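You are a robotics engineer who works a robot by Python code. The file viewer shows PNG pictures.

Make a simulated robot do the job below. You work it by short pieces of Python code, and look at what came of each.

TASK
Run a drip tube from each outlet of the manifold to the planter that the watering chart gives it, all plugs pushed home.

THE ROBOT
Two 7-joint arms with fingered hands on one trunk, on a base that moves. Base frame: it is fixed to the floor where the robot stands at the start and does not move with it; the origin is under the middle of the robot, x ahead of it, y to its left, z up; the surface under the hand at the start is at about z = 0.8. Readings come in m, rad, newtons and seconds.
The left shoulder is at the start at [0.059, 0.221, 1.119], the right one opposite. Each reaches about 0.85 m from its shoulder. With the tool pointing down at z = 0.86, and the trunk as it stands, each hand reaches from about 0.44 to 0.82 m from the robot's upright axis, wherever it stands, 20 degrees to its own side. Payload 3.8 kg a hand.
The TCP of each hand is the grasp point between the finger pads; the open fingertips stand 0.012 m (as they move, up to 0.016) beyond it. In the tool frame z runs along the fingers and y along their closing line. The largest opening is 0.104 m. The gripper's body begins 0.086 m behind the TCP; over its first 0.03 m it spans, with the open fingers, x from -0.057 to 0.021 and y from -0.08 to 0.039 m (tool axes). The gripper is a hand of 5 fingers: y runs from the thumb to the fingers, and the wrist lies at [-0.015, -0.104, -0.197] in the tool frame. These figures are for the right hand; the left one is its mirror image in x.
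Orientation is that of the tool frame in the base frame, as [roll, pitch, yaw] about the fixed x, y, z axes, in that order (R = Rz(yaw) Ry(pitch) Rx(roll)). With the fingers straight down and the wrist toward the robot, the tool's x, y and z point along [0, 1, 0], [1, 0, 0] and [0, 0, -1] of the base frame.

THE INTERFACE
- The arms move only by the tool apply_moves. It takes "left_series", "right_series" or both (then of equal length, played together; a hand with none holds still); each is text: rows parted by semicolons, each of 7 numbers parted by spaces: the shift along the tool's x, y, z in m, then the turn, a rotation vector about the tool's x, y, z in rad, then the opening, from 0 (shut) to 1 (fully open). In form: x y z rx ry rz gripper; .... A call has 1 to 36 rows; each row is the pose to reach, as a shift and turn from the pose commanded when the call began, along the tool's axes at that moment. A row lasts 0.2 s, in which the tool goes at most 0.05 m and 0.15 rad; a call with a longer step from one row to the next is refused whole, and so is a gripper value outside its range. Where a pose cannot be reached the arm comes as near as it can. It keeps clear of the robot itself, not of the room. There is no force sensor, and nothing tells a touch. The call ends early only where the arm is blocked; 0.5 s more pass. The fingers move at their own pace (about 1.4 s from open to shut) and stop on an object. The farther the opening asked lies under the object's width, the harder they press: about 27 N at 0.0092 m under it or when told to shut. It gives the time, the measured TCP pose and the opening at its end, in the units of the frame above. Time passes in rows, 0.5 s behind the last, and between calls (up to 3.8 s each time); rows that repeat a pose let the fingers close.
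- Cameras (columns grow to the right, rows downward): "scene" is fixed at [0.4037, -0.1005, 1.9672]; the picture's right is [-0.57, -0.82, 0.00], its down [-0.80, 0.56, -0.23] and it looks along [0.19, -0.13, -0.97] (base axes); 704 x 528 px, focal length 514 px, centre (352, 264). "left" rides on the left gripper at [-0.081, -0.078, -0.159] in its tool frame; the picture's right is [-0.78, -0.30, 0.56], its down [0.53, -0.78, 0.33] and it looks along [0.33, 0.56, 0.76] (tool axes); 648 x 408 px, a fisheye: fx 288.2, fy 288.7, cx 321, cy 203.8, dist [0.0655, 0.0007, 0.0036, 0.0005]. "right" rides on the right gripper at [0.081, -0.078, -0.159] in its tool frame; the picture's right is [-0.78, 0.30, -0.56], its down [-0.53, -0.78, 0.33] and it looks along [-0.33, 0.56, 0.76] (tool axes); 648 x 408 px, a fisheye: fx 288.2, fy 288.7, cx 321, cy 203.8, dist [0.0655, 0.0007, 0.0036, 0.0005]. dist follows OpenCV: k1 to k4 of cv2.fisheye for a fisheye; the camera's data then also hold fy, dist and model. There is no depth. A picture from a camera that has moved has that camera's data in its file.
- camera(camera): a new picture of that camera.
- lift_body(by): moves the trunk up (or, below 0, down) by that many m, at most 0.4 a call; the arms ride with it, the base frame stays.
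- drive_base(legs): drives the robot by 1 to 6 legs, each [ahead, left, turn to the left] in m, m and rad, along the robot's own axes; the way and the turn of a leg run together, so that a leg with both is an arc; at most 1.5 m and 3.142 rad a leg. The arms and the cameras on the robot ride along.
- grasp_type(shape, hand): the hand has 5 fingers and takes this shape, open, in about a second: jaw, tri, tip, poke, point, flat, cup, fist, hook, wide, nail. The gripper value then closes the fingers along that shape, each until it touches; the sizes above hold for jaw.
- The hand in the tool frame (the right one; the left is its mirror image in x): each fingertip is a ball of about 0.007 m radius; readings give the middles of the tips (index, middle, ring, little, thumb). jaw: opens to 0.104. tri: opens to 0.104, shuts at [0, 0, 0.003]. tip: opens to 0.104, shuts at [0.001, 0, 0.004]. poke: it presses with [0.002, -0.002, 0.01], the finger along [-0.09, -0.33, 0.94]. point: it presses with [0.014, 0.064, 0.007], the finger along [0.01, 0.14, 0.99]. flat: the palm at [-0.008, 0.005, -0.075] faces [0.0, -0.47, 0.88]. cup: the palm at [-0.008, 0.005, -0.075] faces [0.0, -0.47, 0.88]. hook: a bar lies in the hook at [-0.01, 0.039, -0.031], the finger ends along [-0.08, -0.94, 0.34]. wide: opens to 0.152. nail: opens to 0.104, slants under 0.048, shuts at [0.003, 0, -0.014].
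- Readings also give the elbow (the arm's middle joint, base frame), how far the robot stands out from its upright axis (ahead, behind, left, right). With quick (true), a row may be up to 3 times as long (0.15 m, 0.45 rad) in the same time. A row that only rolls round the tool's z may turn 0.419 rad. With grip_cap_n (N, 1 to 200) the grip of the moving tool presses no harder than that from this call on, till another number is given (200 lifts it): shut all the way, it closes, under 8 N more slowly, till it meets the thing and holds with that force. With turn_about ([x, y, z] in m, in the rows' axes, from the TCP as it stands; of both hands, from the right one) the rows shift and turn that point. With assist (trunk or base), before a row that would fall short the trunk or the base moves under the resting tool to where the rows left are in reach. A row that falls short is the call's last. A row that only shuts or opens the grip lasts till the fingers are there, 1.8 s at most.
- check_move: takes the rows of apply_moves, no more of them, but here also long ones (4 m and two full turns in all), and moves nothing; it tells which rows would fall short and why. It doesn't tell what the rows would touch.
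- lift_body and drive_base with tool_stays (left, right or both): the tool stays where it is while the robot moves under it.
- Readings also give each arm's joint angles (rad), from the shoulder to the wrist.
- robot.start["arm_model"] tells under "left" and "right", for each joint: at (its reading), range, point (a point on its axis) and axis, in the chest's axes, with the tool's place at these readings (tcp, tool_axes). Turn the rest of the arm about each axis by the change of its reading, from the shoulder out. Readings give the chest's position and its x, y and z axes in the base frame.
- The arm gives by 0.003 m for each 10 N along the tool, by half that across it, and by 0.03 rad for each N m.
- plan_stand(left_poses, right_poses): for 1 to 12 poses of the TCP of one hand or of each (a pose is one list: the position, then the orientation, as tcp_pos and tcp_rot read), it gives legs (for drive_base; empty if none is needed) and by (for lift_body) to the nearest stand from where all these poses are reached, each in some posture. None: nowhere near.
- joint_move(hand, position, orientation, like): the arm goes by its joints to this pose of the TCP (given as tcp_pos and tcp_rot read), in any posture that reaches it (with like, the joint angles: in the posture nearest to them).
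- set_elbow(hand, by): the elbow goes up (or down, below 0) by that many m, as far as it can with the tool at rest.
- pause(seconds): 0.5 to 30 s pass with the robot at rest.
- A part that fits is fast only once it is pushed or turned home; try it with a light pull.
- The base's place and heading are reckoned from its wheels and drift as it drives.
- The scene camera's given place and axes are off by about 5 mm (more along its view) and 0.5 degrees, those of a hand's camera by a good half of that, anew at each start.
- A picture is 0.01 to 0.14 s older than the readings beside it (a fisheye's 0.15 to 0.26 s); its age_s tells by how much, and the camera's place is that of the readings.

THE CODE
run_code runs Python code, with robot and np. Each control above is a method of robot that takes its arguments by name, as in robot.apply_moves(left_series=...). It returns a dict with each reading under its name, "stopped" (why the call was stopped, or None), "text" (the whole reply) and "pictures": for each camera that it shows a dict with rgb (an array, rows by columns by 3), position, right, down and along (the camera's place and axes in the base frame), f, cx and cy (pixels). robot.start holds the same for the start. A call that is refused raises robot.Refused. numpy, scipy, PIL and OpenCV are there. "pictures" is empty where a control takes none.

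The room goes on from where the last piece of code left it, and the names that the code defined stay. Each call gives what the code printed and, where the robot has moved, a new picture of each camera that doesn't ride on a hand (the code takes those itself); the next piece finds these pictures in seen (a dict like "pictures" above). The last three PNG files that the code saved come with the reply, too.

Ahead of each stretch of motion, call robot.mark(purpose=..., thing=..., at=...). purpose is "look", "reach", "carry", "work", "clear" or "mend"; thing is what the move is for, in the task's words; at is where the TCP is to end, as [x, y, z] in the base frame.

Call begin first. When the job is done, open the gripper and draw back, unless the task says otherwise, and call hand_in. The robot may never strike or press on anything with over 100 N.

Request:
begin()

```text
The code runs in /workdir/runs/start0.
t: 0.0
left_tcp_pos: [0.4586, -0.0119, 1.1586]
left_tcp_rot: [-3.14, 0.0, 1.571]
left_finger_gap: 0.1037
left_shape: jaw
left_fingertips: [[-0.0067, 0.0578, 0.0036], [0.0111, 0.0589, 0.0038], [0.0279, 0.0601, 0.0001], [0.0427, 0.0566, -0.0187], [0.001, -0.0592, 0.0013]]
left_joint angles: [1.916, 0.3, -1.033, 1.785, 1.171, -2.011, 1.272]
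left_elbow: [0.3384, 0.2844, 1.1867]
right_tcp_pos: [0.3794, -0.4588, 1.1354]
right_tcp_rot: [3.142, 0.001, 1.571]
right_finger_gap: 0.1035
right_shape: jaw
right_fingertips: [[0.0062, 0.0572, 0.0024], [-0.0114, 0.0594, 0.0038], [-0.0278, 0.0599, -0.0006], [-0.0427, 0.0582, -0.0191], [-0.0002, -0.059, 0.002]]
right_joint angles: [0.48, 1.248, 0.663, 1.957, 1.388, -1.962, 0.192]
right_elbow: [0.1059, -0.5009, 1.0551]
trunk travel left (down, up): [-0.2, 0.256]
robot x, y, heading: [0.0038, -0.0055, 0.001]
stands out: [0.534, 0.32, 0.351, 0.568]
chest position: [0.0206, -0.0001, 1.1253]
chest axes: [[0.9851, 0.0, -0.1721], [0.0, 1.0, 0.0001], [0.1721, -0.0001, 0.9851]]
at 0 s; pictures: scene
```

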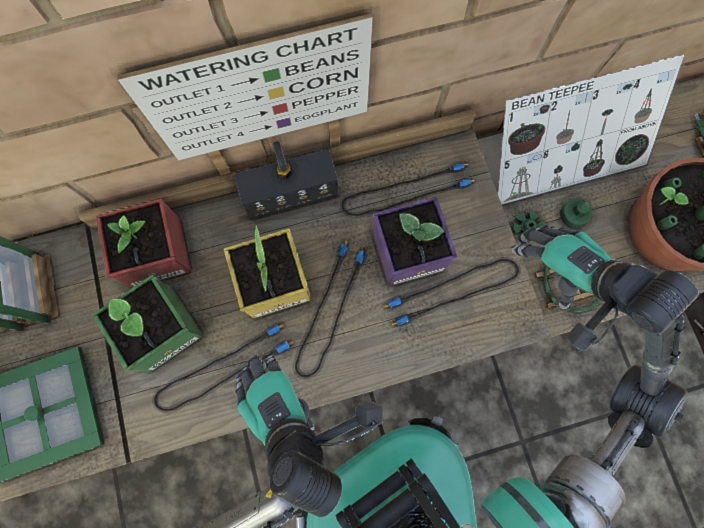

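```python
from PIL import Image
import json
print({k:(v if k not in('pictures','text') else '') for k,v in robot.start.items()})
P={}
for c in ['scene','left','right']:
    r=robot.camera(camera=c)
    p=r['pictures'][c]
    P[c]=p
    print(c,{k:v for k,v in p.items() if k!='rgb'})
im=Image.fromarray(P['scene']['rgb'])
im.crop((80,110,540,440)).resize((1610,1155),Image.LANCZOS).save('s.png')
Image.fromarray(P['left']['rgb']).resize((1296,816),Image.LANCZOS).save('l.png')
Image.fromarray(P['right']['rgb']).resize((1296,816),Image.LANCZOS).save('r.png')
```

```text
{'stopped': None, 'text': '', 't': 0.0, 'left_tcp_pos': [0.4586, -0.0119, 1.1586], 'left_tcp_rot': [-3.14, 0.0, 1.571], 'left_finger_gap': 0.1037, 'left_shape': 'jaw', 'left_fingertips': [[-0.0067, 0.0578, 0.0036], [0.0111, 0.0589, 0.0038], [0.0279, 0.0601, 0.0001], [0.0427, 0.0566, -0.0187], [0.001, -0.0592, 0.0013]], 'left_joint angles': [1.916, 0.3, -1.033, 1.785, 1.171, -2.011, 1.272], 'left_elbow': [0.3384, 0.2844, 1.1867], 'right_tcp_pos': [0.3794, -0.4588, 1.1354], 'right_tcp_rot': [3.142, 0.001, 1.571], 'right_finger_gap': 0.1035, 'right_shape': 'jaw', 'right_fingertips': [[0.0062, 0.0572, 0.0024], [-0.0114, 0.0594, 0.0038], [-0.0278, 0.0599, -0.0006], [-0.0427, 0.0582, -0.0191], [-0.0002, -0.059, 0.002]], 'right_joint angles': [0.48, 1.248, 0.663, 1.957, 1.388, -1.962, 0.192], 'right_elbow': [0.1059, -0.5009, 1.0551], 'trunk travel left (down, up)': [-0.2, 0.256], 'robot x, y, heading': [0.0038, -0.0055, 0.001], 'stands out': [0.534, 0.32, 0.351, 0.568], 'chest position': [0.0206, -0.0001, 1.1253], 'chest axes': [[0.9851, 0.0, -0.1721], [0.0, 1.0, 0.0001], [0.1721, -0.0001, 0.9851]], 'pictures': '', 'arm_model': {'left': {'at': [1.91637, 0.29967, -1.03341, 1.78582, 1.17042, -2.0101, 1.27147], 'range':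 [[-1.15192, 2.96706], [-0.40143, 2.56563], [-2.56563, 2.56563], [0.03491, 2.51327], [-2.86234, 2.86234], [-2.00713, 2.00713], [-3.00197, 3.00197]], 'point': [[0.0397, 0.1522, 0.0002], [0.0397, 0.2212, 0.0002], [0.1184, 0.2471, 0.0286], [0.3041, 0.2831, 0.1115], [0.317, 0.1957, 0.1754], [0.2884, 0.0029, 0.2837], [0.3286, 0.0029, 0.2462]], 'axis': [[0.0, -1.0, 0.0001], [-0.3389, 0.0001, 0.9408], [-0.8989, -0.2952, -0.3238], [0.4333, -0.4892, -0.7569], [0.1283, 0.8648, -0.4855], [-0.6527, -0.295, -0.6978], [-0.7303, 0.0001, 0.6831]], 'slides': [False, False, False, False, False, False, False], 'tcp': [0.4253, -0.0121, 0.1074], 'tool_axes': [[-0.0001, 1.0, -0.0001], [0.9851, 0.0001, 0.1722], [0.1722, -0.0001, -0.9851]]}, 'right': {'at': [0.47962, 1.24826, 0.6641, 1.95721, 1.38823, -1.9614, 0.19199], 'range': [[-1.15192, 2.96706], [-0.40143, 2.56563], [-2.56563, 2.56563], [0.03491, 2.51327], [-2.86234, 2.86234], [-2.00713, 2.00713], [-3.00197, 3.00197]], 'point': [[0.0397, -0.152, 0.0002], [0.0397, -0.221, 0.0002], [0.0525, -0.3041, -0.0244], [0.0951, -0.5037, -0.0557], [0.1398, -0.5134, 0.0433], [0.216, -0.474, 0.2491], [0.2562, -0.474, 0.2115]], 'axis': [[0.0, -1.0, 0.0001], [-0.8871, 0.0, -0.4616], [0.1463, -0.9485, -0.281], [-0.8915, -0.2495, 0.3781], [0.342, 0.1766, 0.923], [0.1303, -0.9816, 0.1395], [0.7303, -0.0001, -0.6831]], 'slides': [False, False, False, False, False, False, False], 'tcp': [0.3529, -0.459, 0.0728], 'tool_axes': [[0.0, 1.0, -0.0001], [0.9851, 0.0, 0.1722], [0.1722, -0.0001, -0.9851]]}}}
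scene {'position': array([ 0.4037, -0.1005,  1.9672]), 'right': array([-0.571, -0.821,  0.   ]), 'down': array([-0.7981,  0.5551, -0.2341]), 'along': array([ 0.1922, -0.1337, -0.9722]), 'f': 513.8, 'cx': 352.0, 'cy': 264.0, 'age_s': 0.121}
left {'position': array([ 0.3791, -0.0937,  1.3177]), 'right': array([-0.2943, -0.7767, -0.5569]), 'down': array([-0.7778,  0.5332, -0.3326]), 'along': array([ 0.5553,  0.3353, -0.761 ]), 'f': 288.2, 'cx': 321.0, 'cy': 203.8, 'fy': 288.7, 'dist': array([0.0655, 0.0007, 0.0036, 0.0005]), 'model': 'fisheye', 'age_s': 0.246}
right {'position': array([ 0.302 , -0.3788,  1.2962]), 'right': array([ 0.2979, -0.7756,  0.5565]), 'down': array([-0.7761, -0.5362, -0.3318]), 'along': array([ 0.5558, -0.3331, -0.7617]), 'f': 288.2, 'cx': 321.0, 'cy': 203.8, 'fy': 288.7, 'dist': array([0.0655, 0.0007, 0.0036, 0.0005]), 'model': 'fisheye', 'age_s': 0.222}
at 0 s; pictures: s.png, l.png, r.png
```

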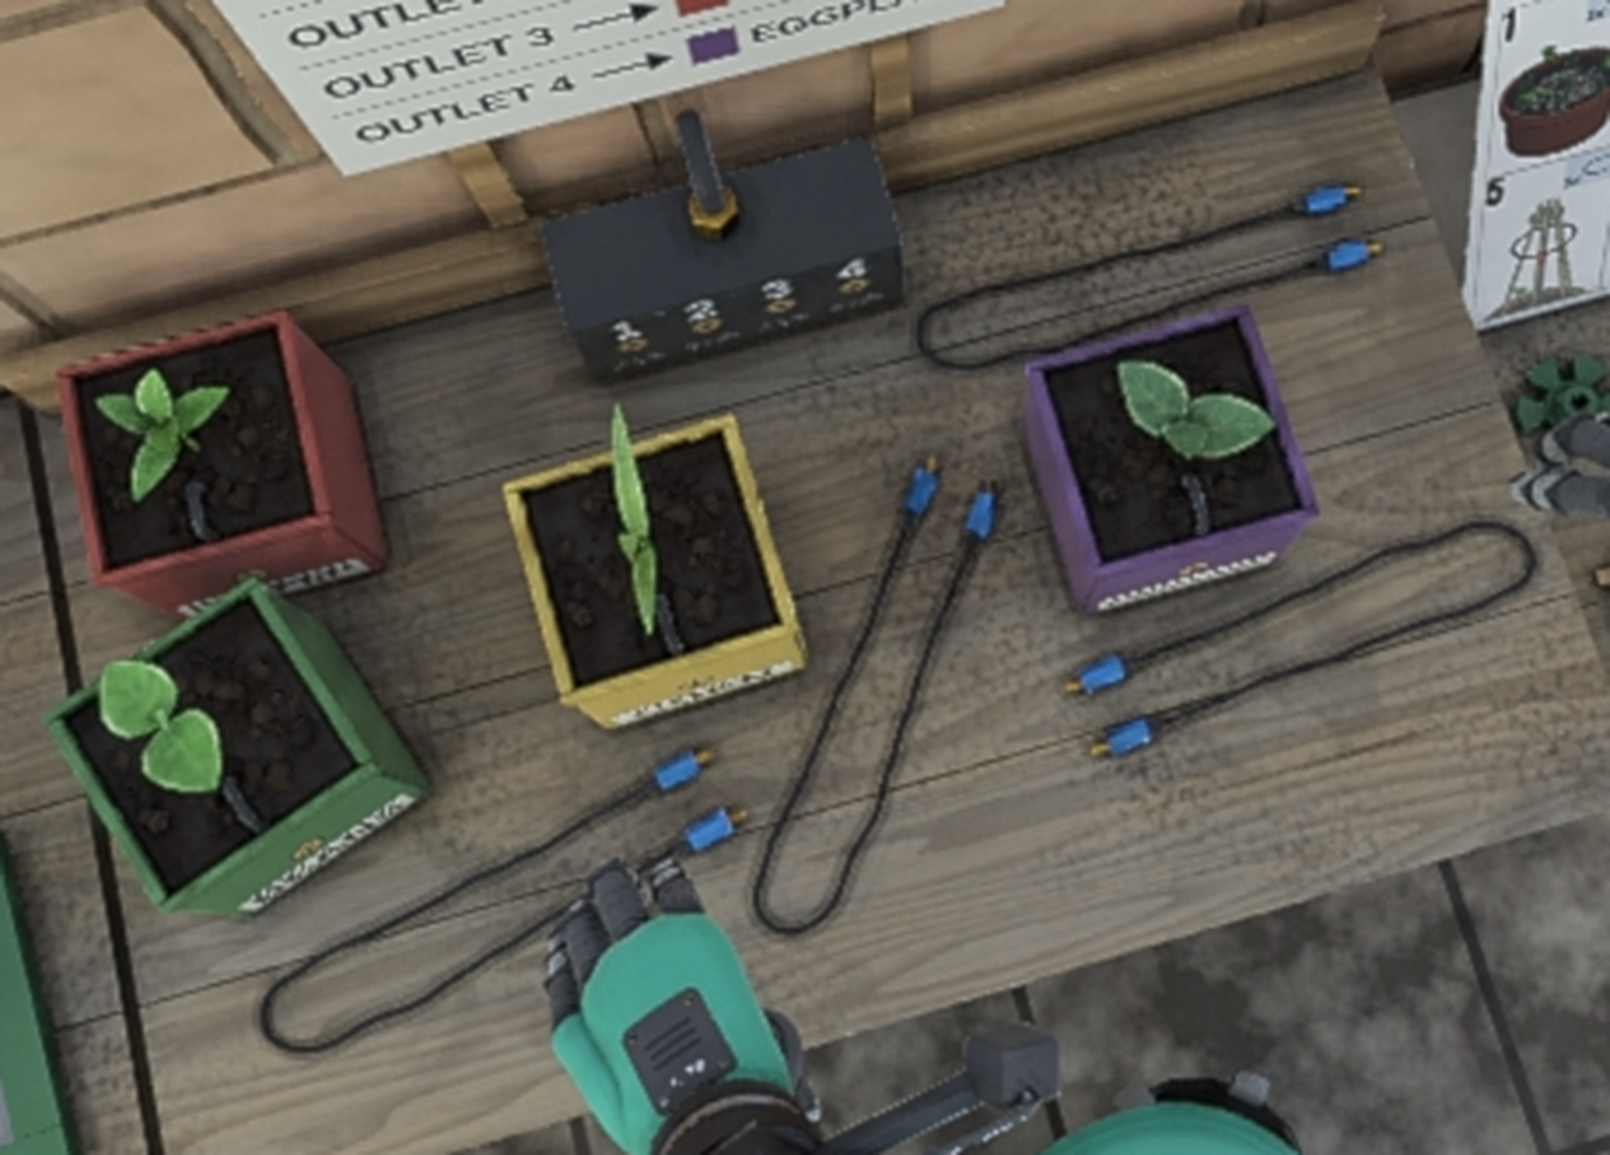

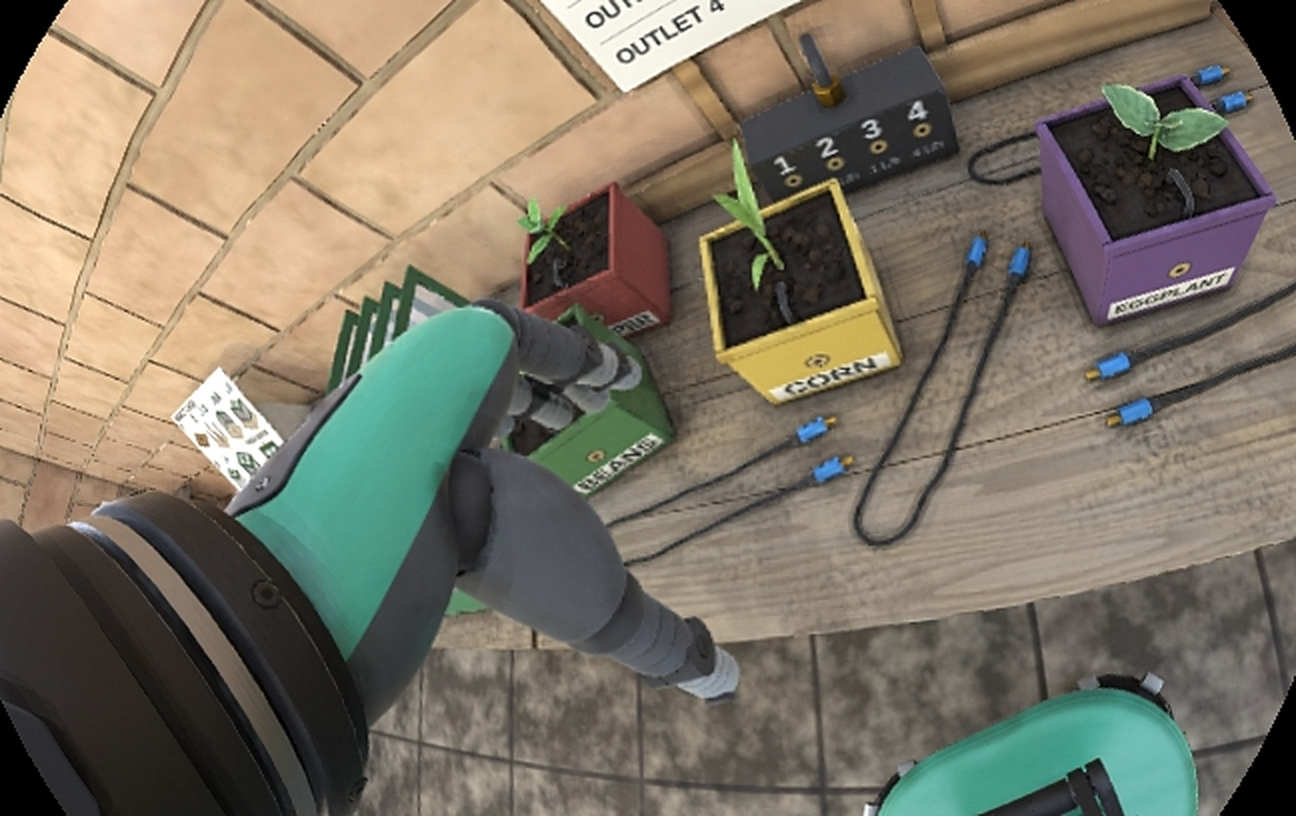

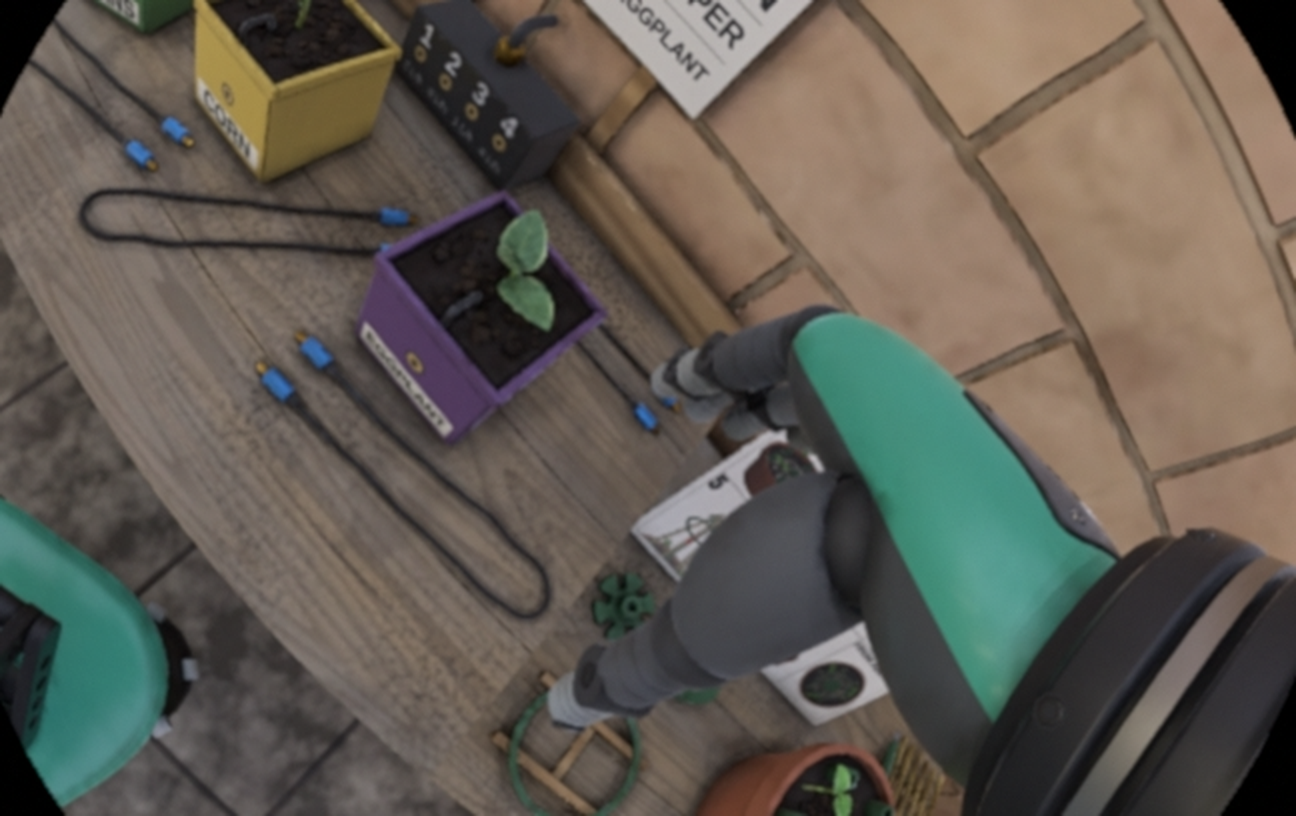

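```python
import cv2
from scipy.spatial.transform import Rotation as Rot
from scipy.optimize import least_squares
np.set_printoptions(precision=4,suppress=True,linewidth=150)
def ray(p,u,v):
    if p.get('model')=='fisheye':
        K=np.array([[p['f'],0,p['cx']],[0,p['fy'],p['cy']],[0,0,1]])
        x=(u-p['cx'])/p['f']; y=(v-p['cy'])/p['fy']
        rd=np.hypot(x,y); th=rd
        k=p['dist']
        for i in range(20):
            t2=th*th
            f=th*(1+k[0]*t2+k[1]*t2**2+k[2]*t2**3+k[3]*t2**4)-rd
            df=1+3*k[0]*t2+5*k[1]*t2**2+7*k[2]*t2**3+9*k[3]*t2**4
            th-=f/df
        s=np.sin(th)/max(rd,1e-9)
        d=np.array([x*s,y*s,np.cos(th)])
    else:
        d=np.array([(u-p['cx'])/p['f'],(v-p['cy'])/p['f'],1.])
    w=d[0]*p['right']+d[1]*p['down']+d[2]*p['along']
    return np.array(p['position']),w/np.linalg.norm(w)
def proj(p,X):
    X=np.asarray(X,float)
    d=X-p['position']
    x=d@p['right'];y=d@p['down'];z=d@p['along']
    if p.get('model')=='fisheye':
        r=np.hypot(x,y); th=np.arctan2(r,z);k=p['dist'];t2=th*th
        rd=th*(1+k[0]*t2+k[1]*t2**2+k[2]*t2**3+k[3]*t2**4)
        return np.stack([p['cx']+p['f']*rd*x/np.maximum(r,1e-12),p['cy']+p['fy']*rd*y/np.maximum(r,1e-12)],-1)
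    return np.stack([p['cx']+p['f']*x/z,p['cy']+p['f']*y/z],-1)
def onz(p,u,v,z):
    o,d=ray(p,u,v); return o+d*(z-o[2])/d[2]
def tri(obs):
    A=np.zeros((3,3));b=np.zeros(3);rs=[]
    for p,u,v in obs:
        o,d=ray(p,u,v);M=np.eye(3)-np.outer(d,d);A+=M;b+=M@o;rs.append((o,M))
    X=np.linalg.solve(A,b)
    return X,np.array([np.linalg.norm(M@(X-o)) for o,M in rs])
from PIL import ImageDraw
def crop(p,box,sc,name,marks=(),grid=10,gamma=1.0):
    a=p['rgb']
    if gamma!=1.0: a=(255*(a/255.)**gamma).astype(np.uint8)
    x0,y0,x1,y1=box
    im=Image.fromarray(a).crop(box).resize((int((x1-x0)*sc),int((y1-y0)*sc)),Image.BICUBIC)
    d=ImageDraw.Draw(im)
    if grid:
        for x in range((x0//grid+1)*grid,x1,grid):
            X=(x-x0+.5)*sc; d.line([(X,0),(X,8)],fill=(255,255,0)); d.text((X-8,9),str(x),fill=(255,255,0))
        for y in range((y0//grid+1)*grid,y1,grid):
            Y=(y-y0+.5)*sc; d.line([(0,Y),(8,Y)],fill=(255,255,0)); d.text((10,Y-5),str(y),fill=(255,255,0))
    for m in marks:
        X=(m[0]-x0+.5)*sc;Y=(m[1]-y0+.5)*sc
        d.ellipse([X-2,Y-2,X+2,Y+2],outline=(255,0,0))
    if name: im.save(name)
    return im
P0=P
crop(P['left'],(330,10,640,230),5,'a.png',grid=20)
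crop(P['right'],(40,0,350,220),5,'b.png',grid=20)
crop(P['scene'],(90,140,310,390),6,'c.png',grid=20)
```

```text
at 0 s; pictures: a.png, b.png, c.png
```

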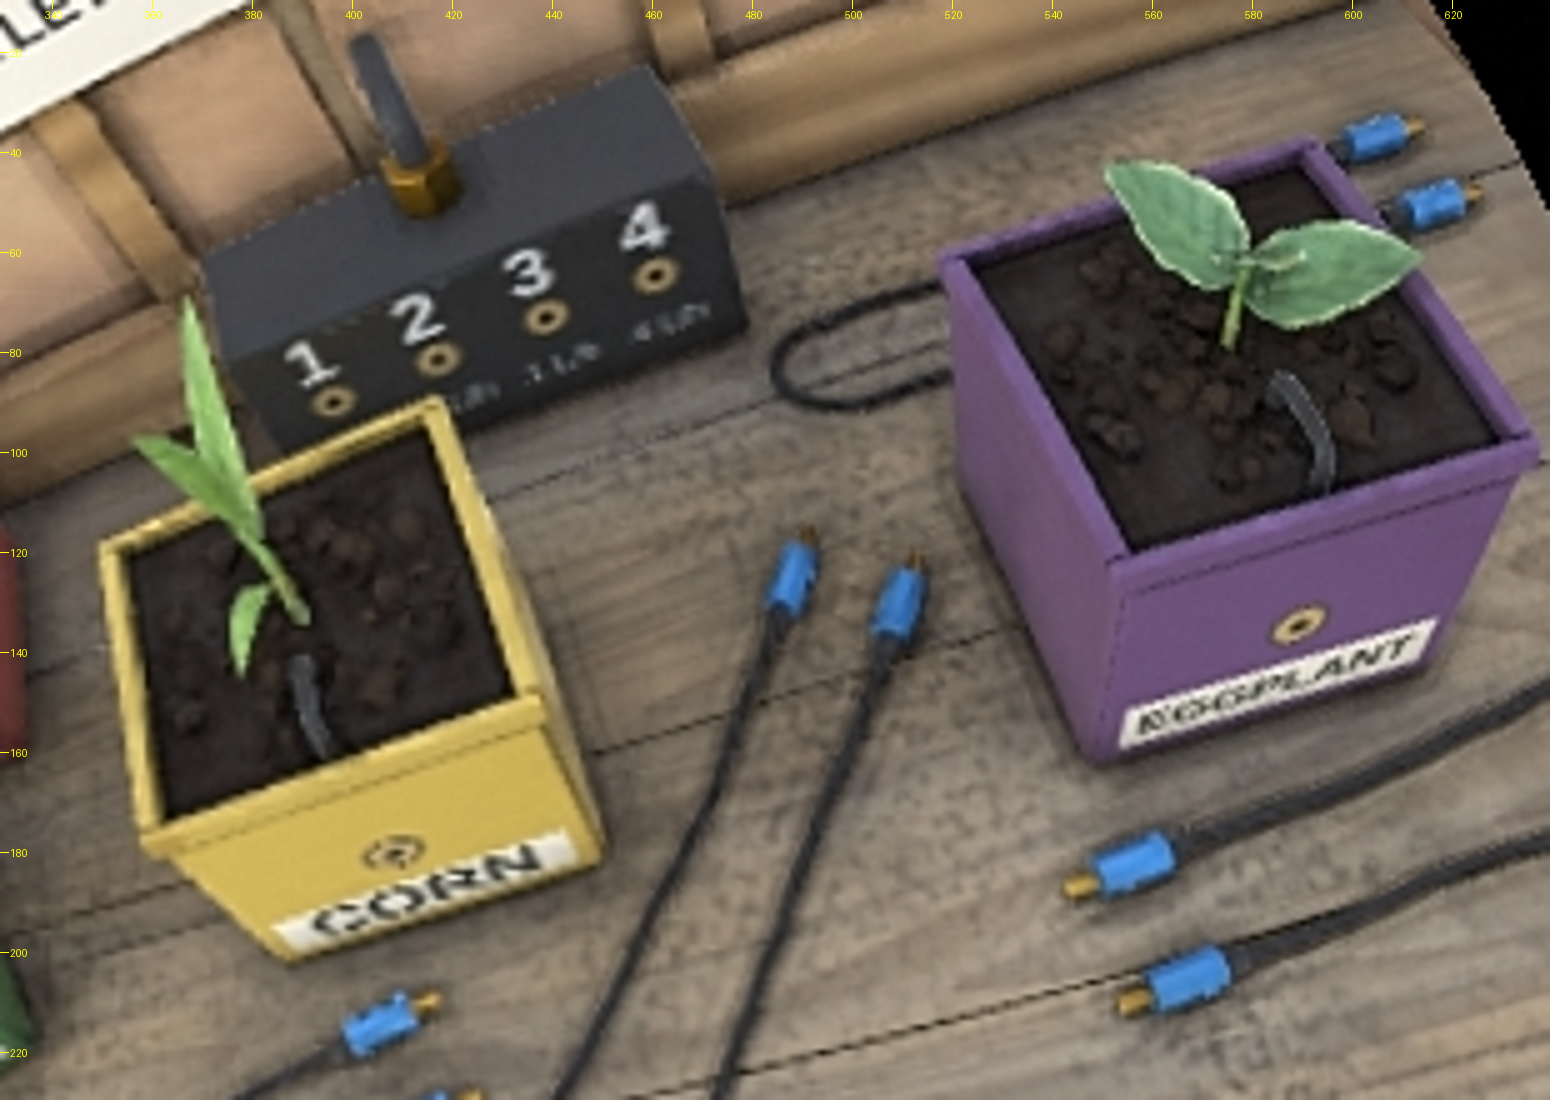

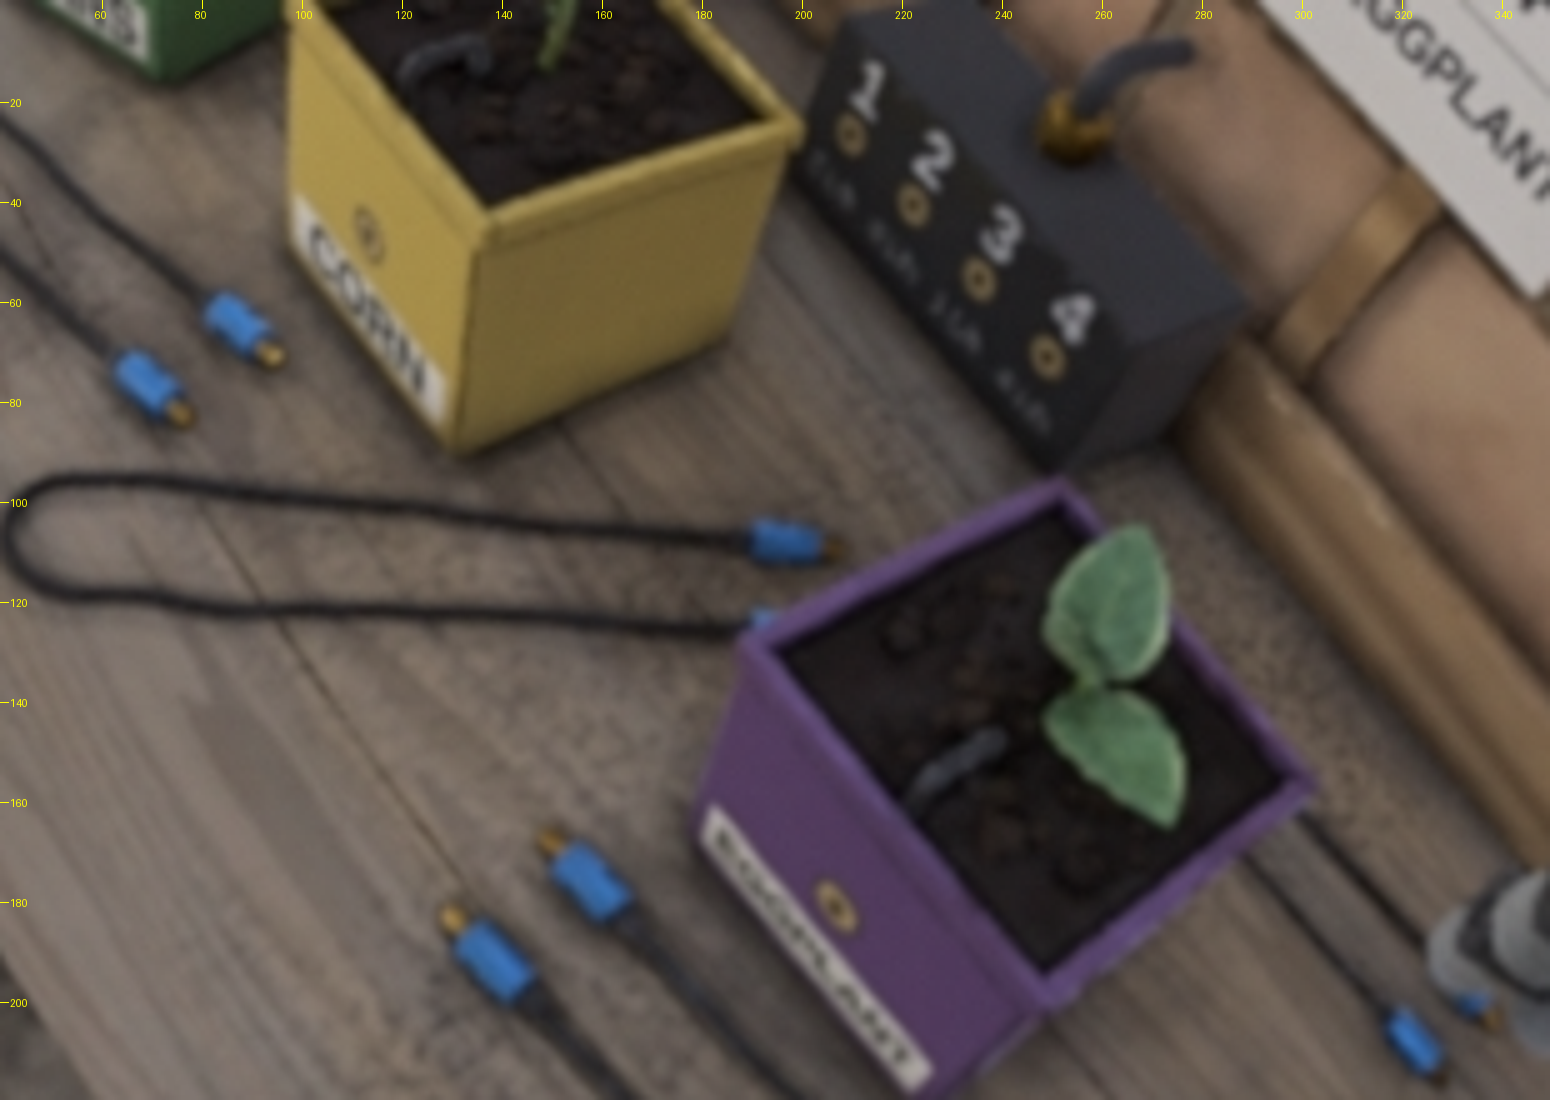

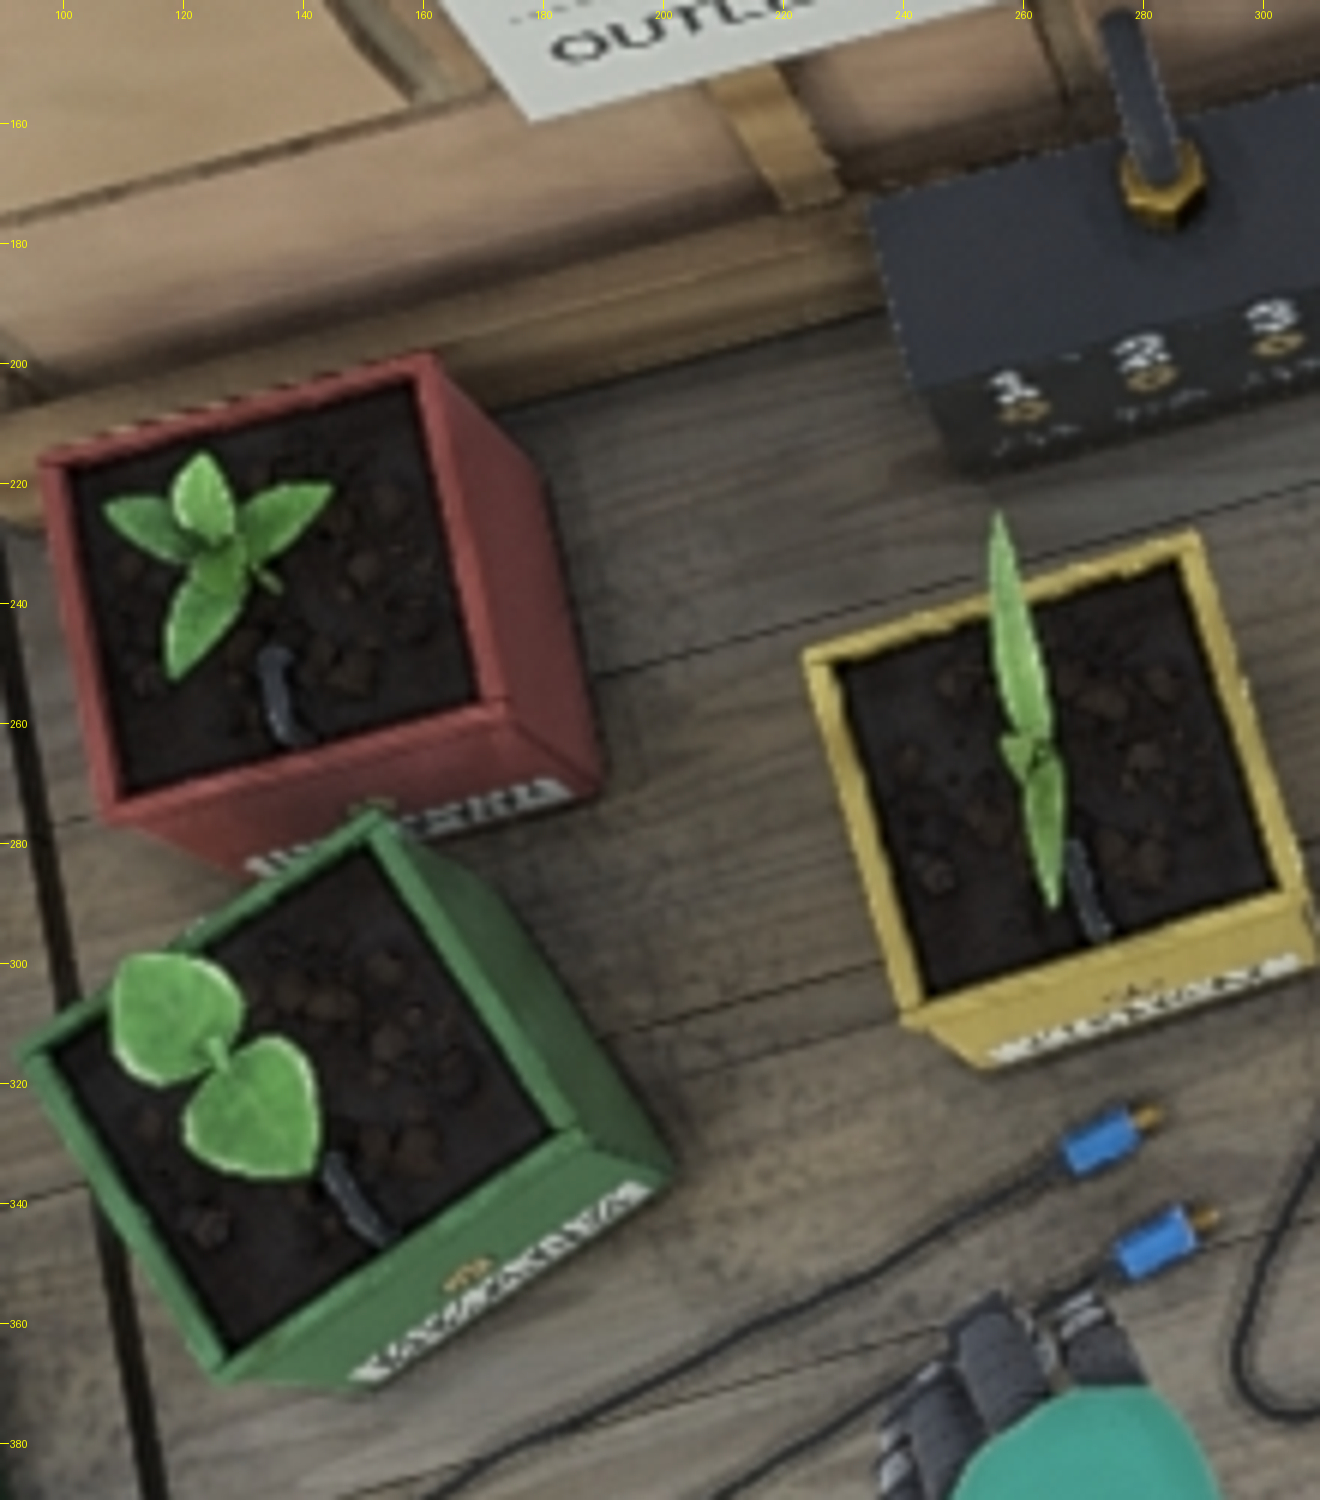

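```python
def A_(X,Y): return ('left',330+X/5-.5,10+Y/5-.5)
def B_(X,Y): return ('right',40+X/5-.5,Y/5-.5)
def C_(X,Y): return ('scene',90+X/6-.5,140+Y/6-.5)
def S_(X,Y): return ('scene',80+X/3.5-.5,110+Y/3.5-.5)
def L_(X,Y): return ('left',X/2-.5,Y/2-.5)
def R_(X,Y): return ('right',X/2-.5,Y/2-.5)
pts={
's1':[A_(333,401),B_(850,135),C_(1025,410)],
's2':[A_(437,358),B_(913,204),C_(1150,377)],
's3':[A_(546,316),B_(980,279),C_(1277,343)],
's4':[A_(655,275),B_(1047,357),S_(853,286)],
'corn':[A_(394,853),B_(368,236),C_(1133,992)],
'egg':[A_(1298,625),B_(836,906),S_(1194,568)],
'beans':[L_(596,456),C_(466,1277)],
'A1':[A_(380,1024),B_(238,324),C_(1101,1141)],
'A2':[L_(830,470),B_(147,383),C_(1155,1243)],
'B1':[A_(792,577),B_(787,542),S_(921,492)],
'B2':[A_(899,601),S_(982,515)],
'C1':[A_(1133,863),B_(591,882),S_(1102,674)],
'C2':[A_(1189,980),B_(494,962),S_(1130,737)],
'D1':[A_(1374,137),S_(1326,201)],
'D2':[A_(1434,204),B_(1415,1041),S_(1347,257)],
'cornFR_top':[A_(540,697),B_(487,222),C_(1305,893)],
'cornBR_top':[A_(440,398),B_(803,122),C_(1197,532)],
'cornFR_bot':[A_(605,860),B_(457,458),C_(1316,965)],
'eggFL_top':[A_(1113,563),B_(742,640),S_(1088,570)],
'eggBL_top':[A_(940,257),B_(1060,478),S_(1027,362)],
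'eggBR_top':[A_(1313,138),B_(1318,780),S_(1248,307)],
'eggFR_top':[A_(1538,440),B_(1050,1000),S_(1319,506)],
'eggFL_bot':[A_(1093,768),B_(692,835),S_(1085,612)],
'beanFR_bot':[L_(677,436),B_(162,90),C_(672,1172)],
'manFR_top':[A_(713,170),B_(1130,352),S_(901,240)],
'manBR_top':[A_(652,66),B_(1250,300),S_(871,138)],
}
for k,o in pts.items():
    X,e=tri([(P0[c],u,v) for c,u,v in o]); print(k,X,e*1000)
```

```text
s1 [ 0.8479 -0.1553  0.8636] [0.5241 0.5962 1.0516]
s2 [ 0.8324 -0.2017  0.8638] [0.6615 0.0366 0.6948]
s3 [ 0.817  -0.2489  0.863 ] [1.0114 0.5687 0.7934]
s4 [ 0.8013 -0.2954  0.8624] [1.3813 0.6584 1.1478]
corn [ 0.637  -0.0696  0.8725] [1.8729 1.3432 0.5908]
egg [ 0.5235 -0.3639  0.8665] [3.1856 0.0541 3.1553]
beans [0.6877 0.1756 0.8702] [3.1016 3.1016]
A1 [ 0.6085 -0.0284  0.8192] [2.6098 1.7066 1.0692]
A2 [ 0.5649 -0.0247  0.8191] [2.6148 2.0777 0.8803]
B1 [ 0.6726 -0.2592  0.8165] [2.455  0.8363 1.8918]
B2 [ 0.6341 -0.2809  0.826 ] [2.0021 2.0021]
C1 [ 0.5062 -0.286   0.8145] [3.3738 0.8266 2.6413]
C2 [ 0.463  -0.2763  0.8146] [3.6732 0.9364 3.0153]
D1 [ 0.6863 -0.6072  0.812 ] [3.3575 3.3575]
D2 [ 0.645  -0.5941  0.814 ] [3.0591 2.5386 3.0654]
cornFR_top [ 0.6189 -0.1371  0.9346] [1.1916 0.3907 0.8766]
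cornBR_top [ 0.7467 -0.1764  0.9346] [1.9209 1.1241 1.6147]
cornFR_bot [ 0.6209 -0.1324  0.8086] [2.2281 1.2638 2.8229]
eggFL_top [ 0.5502 -0.2978  0.9272] [2.984  2.2207 1.2467]
eggBL_top [ 0.6765 -0.3418  0.9283] [2.1815 1.0899 2.2991]
eggBR_top [ 0.6293 -0.4735  0.9302] [3.0569 2.2284 3.0963]
eggFR_top [ 0.5048 -0.4329  0.9258] [2.6003 0.9138 3.4099]
eggFL_bot [ 0.547  -0.3025  0.8032] [2.5957 0.6287 2.7155]
beanFR_bot [0.6908 0.1082 0.8094] [5.1543 3.6335 2.5469]
manFR_top [ 0.7941 -0.3289  0.9005] [0.5868 2.953  3.1019]
manBR_top [ 0.8612 -0.3519  0.9074] [2.6204 1.9265 2.3364]
at 0 s; pictures: none, as the robot has not moved
```

```python
def adj(p,c):
    # c: 6 numbers in camera axes (shift, rotvec)
    Rm=np.stack([p['right'],p['down'],p['along']],1)
    U,_,Vt=np.linalg.svd(Rm);Rm=U@Vt
    q=dict(p); q['position']=p['position']+Rm@c[:3]
    R2=Rm@Rot.from_rotvec(c[3:6]).as_matrix()
    q['right'],q['down'],q['along']=R2[:,0],R2[:,1],R2[:,2]
    return q
names=list(pts); X0=np.array([tri([(P0[c],u,v) for c,u,v in pts[k]])[0] for k in names])
cams=['scene','left','right']
def res(x):
    C={c:adj(P0[c],x[6*i:6*i+6]) for i,c in enumerate(cams)}
    X=x[18:].reshape(-1,3);r=[]
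    for k,Xk in zip(names,X):
        w=1/0.4 if ('_' not in k) else 1/0.8
        for c,u,v in pts[k]: r+=list((proj(C[c],Xk)-[u,v])*w)
    D=dict(zip(names,X))
    for grp in (['s1','s2','s3','s4'],['corn','egg','beans'],['A1','A2','B1','B2','C1','C2','D1','D2'],[k for k in names if k.endswith('top') and not k.startswith('man')],[k for k in names if k.endswith('bot')]):
        z=np.array([D[k][2] for k in grp]); r+=list((z-z.mean())/0.0005)
    r+=list(x[0:3]/np.array([.005,.005,.008]))+list(x[3:6]/.009)
    for i in (6,12): r+=list(x[i:i+3]/.003)+list(x[i+3:i+6]/.006)
    return np.array(r)
s=least_squares(res,np.r_[np.zeros(18),X0.ravel()],loss='soft_l1',x_scale=0.01)
CAL={c:s.x[6*i:6*i+6] for i,c in enumerate(cams)}
print(CAL, s.cost)
W=dict(zip(names,s.x[18:].reshape(-1,3)))
for k in names: print(k,W[k])
d=W['s1']-W['s4']; print(np.degrees(np.arctan2(d[1],d[0]))-90, np.linalg.norm(d)/3)
```

```text
{'scene': array([-0.0018,  0.0023,  0.0015,  0.0051, -0.0001,  0.0001]), 'left': array([-0.0011,  0.0002, -0.0044, -0.0024,  0.001 , -0.0005]), 'right': array([ 0.0001,  0.0001,  0.006 , -0.0023, -0.0009,  0.0036])} 19.71710503590822
s1 [ 0.8556 -0.1566  0.8557]
s2 [ 0.8399 -0.2036  0.8558]
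s3 [ 0.8237 -0.2514  0.8557]
s4 [ 0.8073 -0.2982  0.8557]
corn [ 0.6424 -0.0696  0.8643]
egg [ 0.5251 -0.3661  0.8643]
beans [0.6916 0.1784 0.8643]
A1 [ 0.6132 -0.028   0.8108]
A2 [ 0.569  -0.0241  0.8109]
B1 [ 0.6767 -0.2615  0.8107]
B2 [ 0.6411 -0.286   0.8109]
C1 [ 0.5082 -0.2882  0.8108]
C2 [ 0.4648 -0.2783  0.8109]
D1 [ 0.6888 -0.6102  0.8109]
D2 [ 0.6472 -0.5973  0.8109]
cornFR_top [ 0.6244 -0.138   0.9264]
cornBR_top [ 0.7539 -0.178   0.9264]
cornFR_bot [ 0.6261 -0.1337  0.7999]
eggFL_top [ 0.5516 -0.2999  0.9263]
eggBL_top [ 0.6787 -0.3442  0.9262]
eggBR_top [ 0.6321 -0.4769  0.9264]
eggFR_top [ 0.5052 -0.4341  0.9263]
eggFL_bot [ 0.5491 -0.3048  0.7998]
beanFR_bot [0.6973 0.1109 0.7999]
manFR_top [ 0.8004 -0.3329  0.8945]
manBR_top [ 0.8676 -0.3553  0.9012]
-18.826445289793554 0.049870701902786425
at 0 s; pictures: none, as the robot has not moved
```

```python
def cal(p,c): return adj(p,CAL[c])
Sc=cal(P0['scene'],'scene')
def s_on(X,Y,z,f=S_):
    _,u,v=f(X,Y); return onz(Sc,u,v,z)
TH=np.radians(-18.8)
eU=np.array([np.cos(TH),np.sin(TH),0]);eV=np.array([-np.sin(TH),np.cos(TH),0]);eZ=np.array([0,0,1.])
def toT(X): X=np.asarray(X);return np.stack([X@eU,X@eV,X[...,2]],-1)
def frT(u,v,z): return u*eU+v*eV+z*eZ
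tops={'pepper':[C_(105,820),C_(507,712),C_(432,352),C_(38,460)],
'beans':[C_(218,1382),C_(585,1130),C_(378,808),C_(17,1057)],
'corn':[C_(902,1025),C_(1305,893),C_(1197,532),C_(802,655)],
'egg':[S_(1088,570),S_(1319,506),S_(1248,307),S_(1027,362)]}
PL={}
for k,o in tops.items():
    c=np.array([onz(Sc,u,v,0.9263) for _,u,v in o]); 
    d=(c[3]-c[0])+(c[2]-c[1]); a1=np.arctan2(d[1],d[0]); d=(c[0]-c[1])+(c[3]-c[2]); a2=np.arctan2(d[1],d[0])-np.pi/2
    PL[k]=dict(c=c.mean(0),yaw=(a1+a2)/2,corners=c)
    print(k,c.mean(0),toT(c.mean(0)),np.degrees([a1,a2]),np.linalg.norm(c-np.roll(c,1,0),axis=1));print(toT(c))
for k in W: print(k,toT(W[k]))
tubes={'A':[(660,780),(600,805),(500,865),(400,925),(300,968),(268,1000),(272,1035),(310,1049),(350,1035),(430,1000),(500,950),(580,905),(688,840)],
'B':[(914,512),(880,590),(850,670),(810,750),(775,840),(758,895),(770,925),(800,928),(830,905),(870,830),(895,750),(925,650),(975,537)],
'C':[(1124,667),(1200,640),(1290,595),(1380,555),(1440,538),(1490,523),(1525,540),(1530,570),(1500,598),(1440,615),(1350,650),(1250,690),(1152,728)],
'D':[(1305,207),(1200,237),(1100,267),(1020,285),(950,302),(922,325),(930,355),(970,366),(1030,355),(1130,325),(1250,285),(1326,263)]}
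TB={}
for k,o in tubes.items():
    c=np.array([s_on(X,Y,0.805) for X,Y in o]);TB[k]=c
    print(k,np.linalg.norm(np.diff(c,axis=0),axis=1).sum())
def ortho(p,z,u0=0.35,u1=1.05,v0=-0.55,v1=0.62,r=0.0008):
    us=np.arange(u1,u0,-r);vs=np.arange(v1,v0,-r)
    X=us[:,None,None]*eU+vs[None,:,None]*eV+z*eZ
    uv=proj(p,X).astype(np.float32)
    im=Image.fromarray(cv2.remap(p['rgb'],uv[...,0],uv[...,1],cv2.INTER_CUBIC))
    d=ImageDraw.Draw(im)
    f=lambda X:((v1-toT(X)[1])/r,(u1-toT(X)[0])/r)
    for u in np.arange(np.ceil(u0*10)/10,u1,0.1): d.text((2,(u1-u)/r-5),'- %.1f'%u,fill=(255,255,0))
    for v in np.arange(np.ceil(v0*10)/10,v1,0.1): d.text(((v1-v)/r,2),'| %.1f'%v,fill=(255,255,0))
    return im,d,f
im,d,f=ortho(Sc,0.803)
for k in PL:
    c=PL[k]['corners']; d.line([f(x) for x in list(c)+[c[0]]],fill=(255,255,255),width=2)
for k in ['s1','s2','s3','s4','corn','egg','beans']:
    x,y=f(W[k]); d.ellipse([x-3,y-3,x+3,y+3],fill=(255,0,0))
im.save('a.png')
```

```text
pepper [0.9239 0.0988 0.9263] [0.8428 0.3913 0.9263] [-18.6427 -18.5666] [0.1365 0.1409 0.1385 0.1423]
[[0.7742 0.4615 0.9263]
 [0.7738 0.3206 0.9263]
 [0.9123 0.3203 0.9263]
 [0.9108 0.4626 0.9263]]
beans [0.761  0.1781 0.9263] [0.663  0.4138 0.9263] [1.2356 1.6924] [0.134  0.1418 0.137  0.1433]
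[[0.5752 0.4573 0.9263]
 [0.6235 0.3239 0.9263]
 [0.7524 0.3702 0.9263]
 [0.7008 0.5038 0.9263]]
corn [ 0.7091 -0.0897  0.9263] [0.7001 0.1436 0.9263] [-17.1993 -16.4263] [0.1369 0.1433 0.1361 0.144 ]
[[0.6288 0.2133 0.9263]
 [0.6351 0.0701 0.9263]
 [0.7711 0.0735 0.9263]
 [0.7656 0.2174 0.9263]]
egg [ 0.5927 -0.3889  0.9263] [ 0.6864 -0.1772  0.9263] [-19.0763 -19.5801] [0.1347 0.1442 0.132  0.1408]
[[ 0.62   -0.1047  0.9263]
 [ 0.6194 -0.249   0.9263]
 [ 0.7514 -0.2479  0.9263]
 [ 0.7547 -0.1071  0.9263]]
s1 [0.8604 0.1274 0.8557]
s2 [0.8607 0.078  0.8558]
s3 [0.8607 0.0275 0.8557]
s4 [ 0.8604 -0.0222  0.8557]
corn [0.6305 0.1411 0.8643]
egg [ 0.6151 -0.1774  0.8643]
beans [0.5972 0.3918 0.8643]
A1 [0.5895 0.1711 0.8108]
A2 [0.5464 0.1606 0.8109]
B1 [ 0.7249 -0.0295  0.8107]
B2 [ 0.6991 -0.0641  0.8109]
C1 [ 0.574  -0.109   0.8108]
C2 [ 0.5297 -0.1136  0.8109]
D1 [ 0.8487 -0.3557  0.8109]
D2 [ 0.8051 -0.3569  0.8109]
cornFR_top [0.6356 0.0706 0.9264]
cornBR_top [0.771  0.0744 0.9264]
cornFR_bot [0.6358 0.0752 0.7999]
eggFL_top [ 0.6189 -0.1062  0.9263]
eggBL_top [ 0.7534 -0.1071  0.9262]
eggBR_top [ 0.7521 -0.2478  0.9264]
eggFR_top [ 0.6181 -0.2481  0.9263]
eggFL_bot [ 0.6181 -0.1115  0.7998]
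beanFR_bot [0.6243 0.3297 0.7999]
manFR_top [ 0.865  -0.0572  0.8945]
manBR_top [ 0.9358 -0.0568  0.9012]
A 0.59020011171578
B 0.5904124116809204
C 0.5866449503039213
D 0.5908655984641292
at 0 s; pictures: a.png
```

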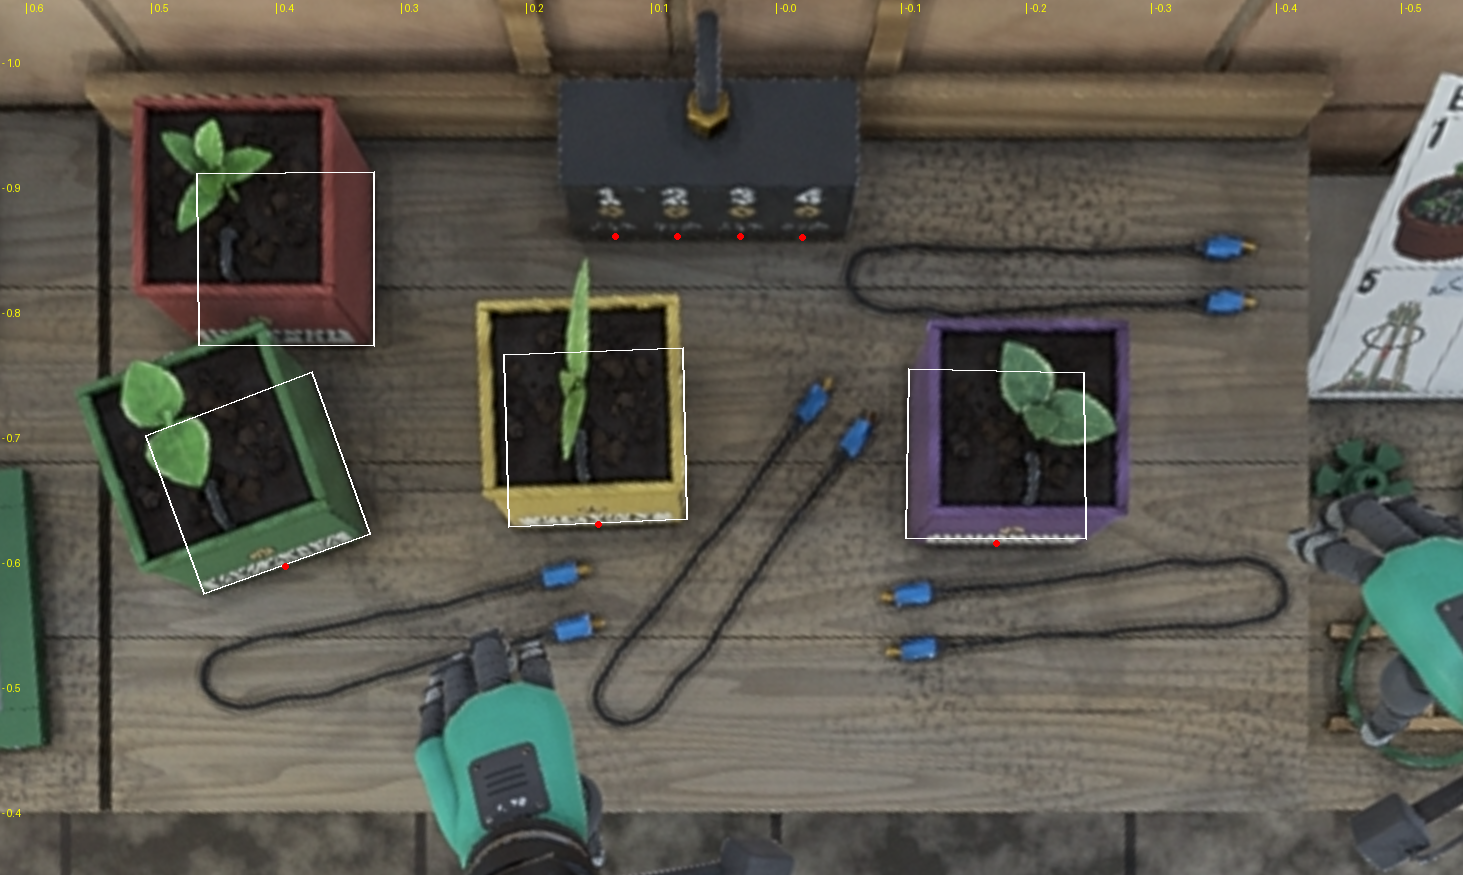

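```python
AM=robot.start['arm_model']
def Rrpy(r): return Rot.from_euler('xyz',r).as_matrix()
def rpy(R): return Rot.from_matrix(R).as_euler('xyz')
def ortn(M):
    U,_,Vt=np.linalg.svd(M);return U@Vt
def fk(h,q,full=False):
    m=AM[h];R=np.eye(3);t=np.zeros(3);ps=[]
    for i in range(7):
        a=np.array(m['axis'][i]);a=a/np.linalg.norm(a);p=np.array(m['point'][i])
        ps.append(R@p+t)
        Ri=Rot.from_rotvec(a*(q[i]-m['at'][i])).as_matrix()
        t=R@(p-Ri@p)+t;R=R@Ri
    P_=R@np.array(m['tcp'])+t;Rt=R@ortn(np.array(m['tool_axes']).T)
    return (P_,Rt,np.array(ps)) if full else (P_,Rt)
def toolR(h,head,pitch,roll=0.):
    # plug axis horizontal with heading head (base), index side first; pitch: fingers lean toward the tip; roll: wrist leans to the arm's own side
    a=np.array([np.cos(head),np.sin(head),0]);dn=-eZ
    z=np.cos(pitch)*dn+np.sin(pitch)*a; fx=np.cos(pitch)*a-np.sin(pitch)*dn
    x=fx if h=='right' else -fx
    R=np.stack([x,np.cross(z,x),z],1)
    return Rot.from_rotvec(a*roll*(1 if h=='right' else -1)).as_matrix()@R
D2R=np.radians
for h in('left','right'):
    R=toolR(h,0,D2R(20),D2R(30));print(h,R@np.array([.015 if h=='left' else -.015,-.104,-.197]))
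    qs=np.array(AM[h]['at']); ds=[]
    for e in (0.035,0.2,0.4,0.6,1.0,2.5):
        q=qs.copy();q[3]=e;_,_,ps=fk(h,q,True);ds.append(np.linalg.norm(ps[5]-ps[1]))
    print(np.array(ds))
def pose(h,u,v,z,hd,pi,ro=0): return list(np.round(np.r_[frT(u,v,z),rpy(toolR(h,TH+D2R(hd),D2R(pi),D2R(ro)))],4))
Lp=[pose('left',.849,-.356,.811,-90,20),pose('left',.848,.0275,.856,0,20),pose('left',.848,.127,.856,0,20),pose('left',.762,.391,.864,0,20),pose('left',.546,.16,.811,-80,20),pose('left',.585,.388,.864,20,20)]
print(robot.plan_stand(left_poses=[[float(x) for x in p] for p in Lp])['text'])
for p in Lp: print(robot.plan_stand(left_poses=[[float(x) for x in p]])['text'])
# base outline
for z in (0.1,0.25,0.35):
    print(z,[onz(Sc,u,v,z)[:2] for u,v in [(430,417),(440,419),(400,428),(465,460),(476,510),(345,462)]])
crop(P0['left'],(400,260,648,408),5,'a.png',grid=20,gamma=0.7)
crop(P0['scene'],(280,330,704,528),3.5,'b.png',grid=20,gamma=0.7)
```

```text
left [-0.0815 -0.0001  0.2079]
[0.6208 0.6227 0.6193 0.6098 0.5726 0.2539]
right [-0.0815  0.0001  0.2079]
[0.6208 0.6227 0.6193 0.6098 0.5726 0.254 ]
legs: [[0.075, -0.225, 0.0], [0.0, 0.0, -0.524]]
by: -0.2
legs: [[0.075, -0.225, 0.0], [0.0, 0.0, -0.524]]
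by: -0.2
legs: [[0.225, -0.15, 0.0], [0.0, 0.0, -0.262]]
by: -0.1
legs: [[0.225, -0.15, 0.0]]
by: -0.1
legs: [[0.15, -0.075, 0.0]]
by: -0.1
legs: []
by: 0.0
legs: [[0.075, 0.0, 0.0]]
by: 0.0
0.1 [array([ 0.1746, -0.2696]), array([ 0.1494, -0.2941]), array([ 0.2047, -0.1622]), array([-0.0065, -0.283 ]), array([-0.152 , -0.2165]), array([0.2224, 0.0573])]
0.25 [array([ 0.193 , -0.2558]), array([ 0.1698, -0.2783]), array([ 0.2207, -0.157 ]), array([ 0.0264, -0.2681]), array([-0.1074, -0.207 ]), array([0.2369, 0.0448])]
0.35 [array([ 0.2053, -0.2465]), array([ 0.1834, -0.2678]), array([ 0.2313, -0.1536]), array([ 0.0484, -0.2582]), array([-0.0776, -0.2006]), array([0.2466, 0.0365])]
at 0 s; pictures: scene, a.png, b.png
```

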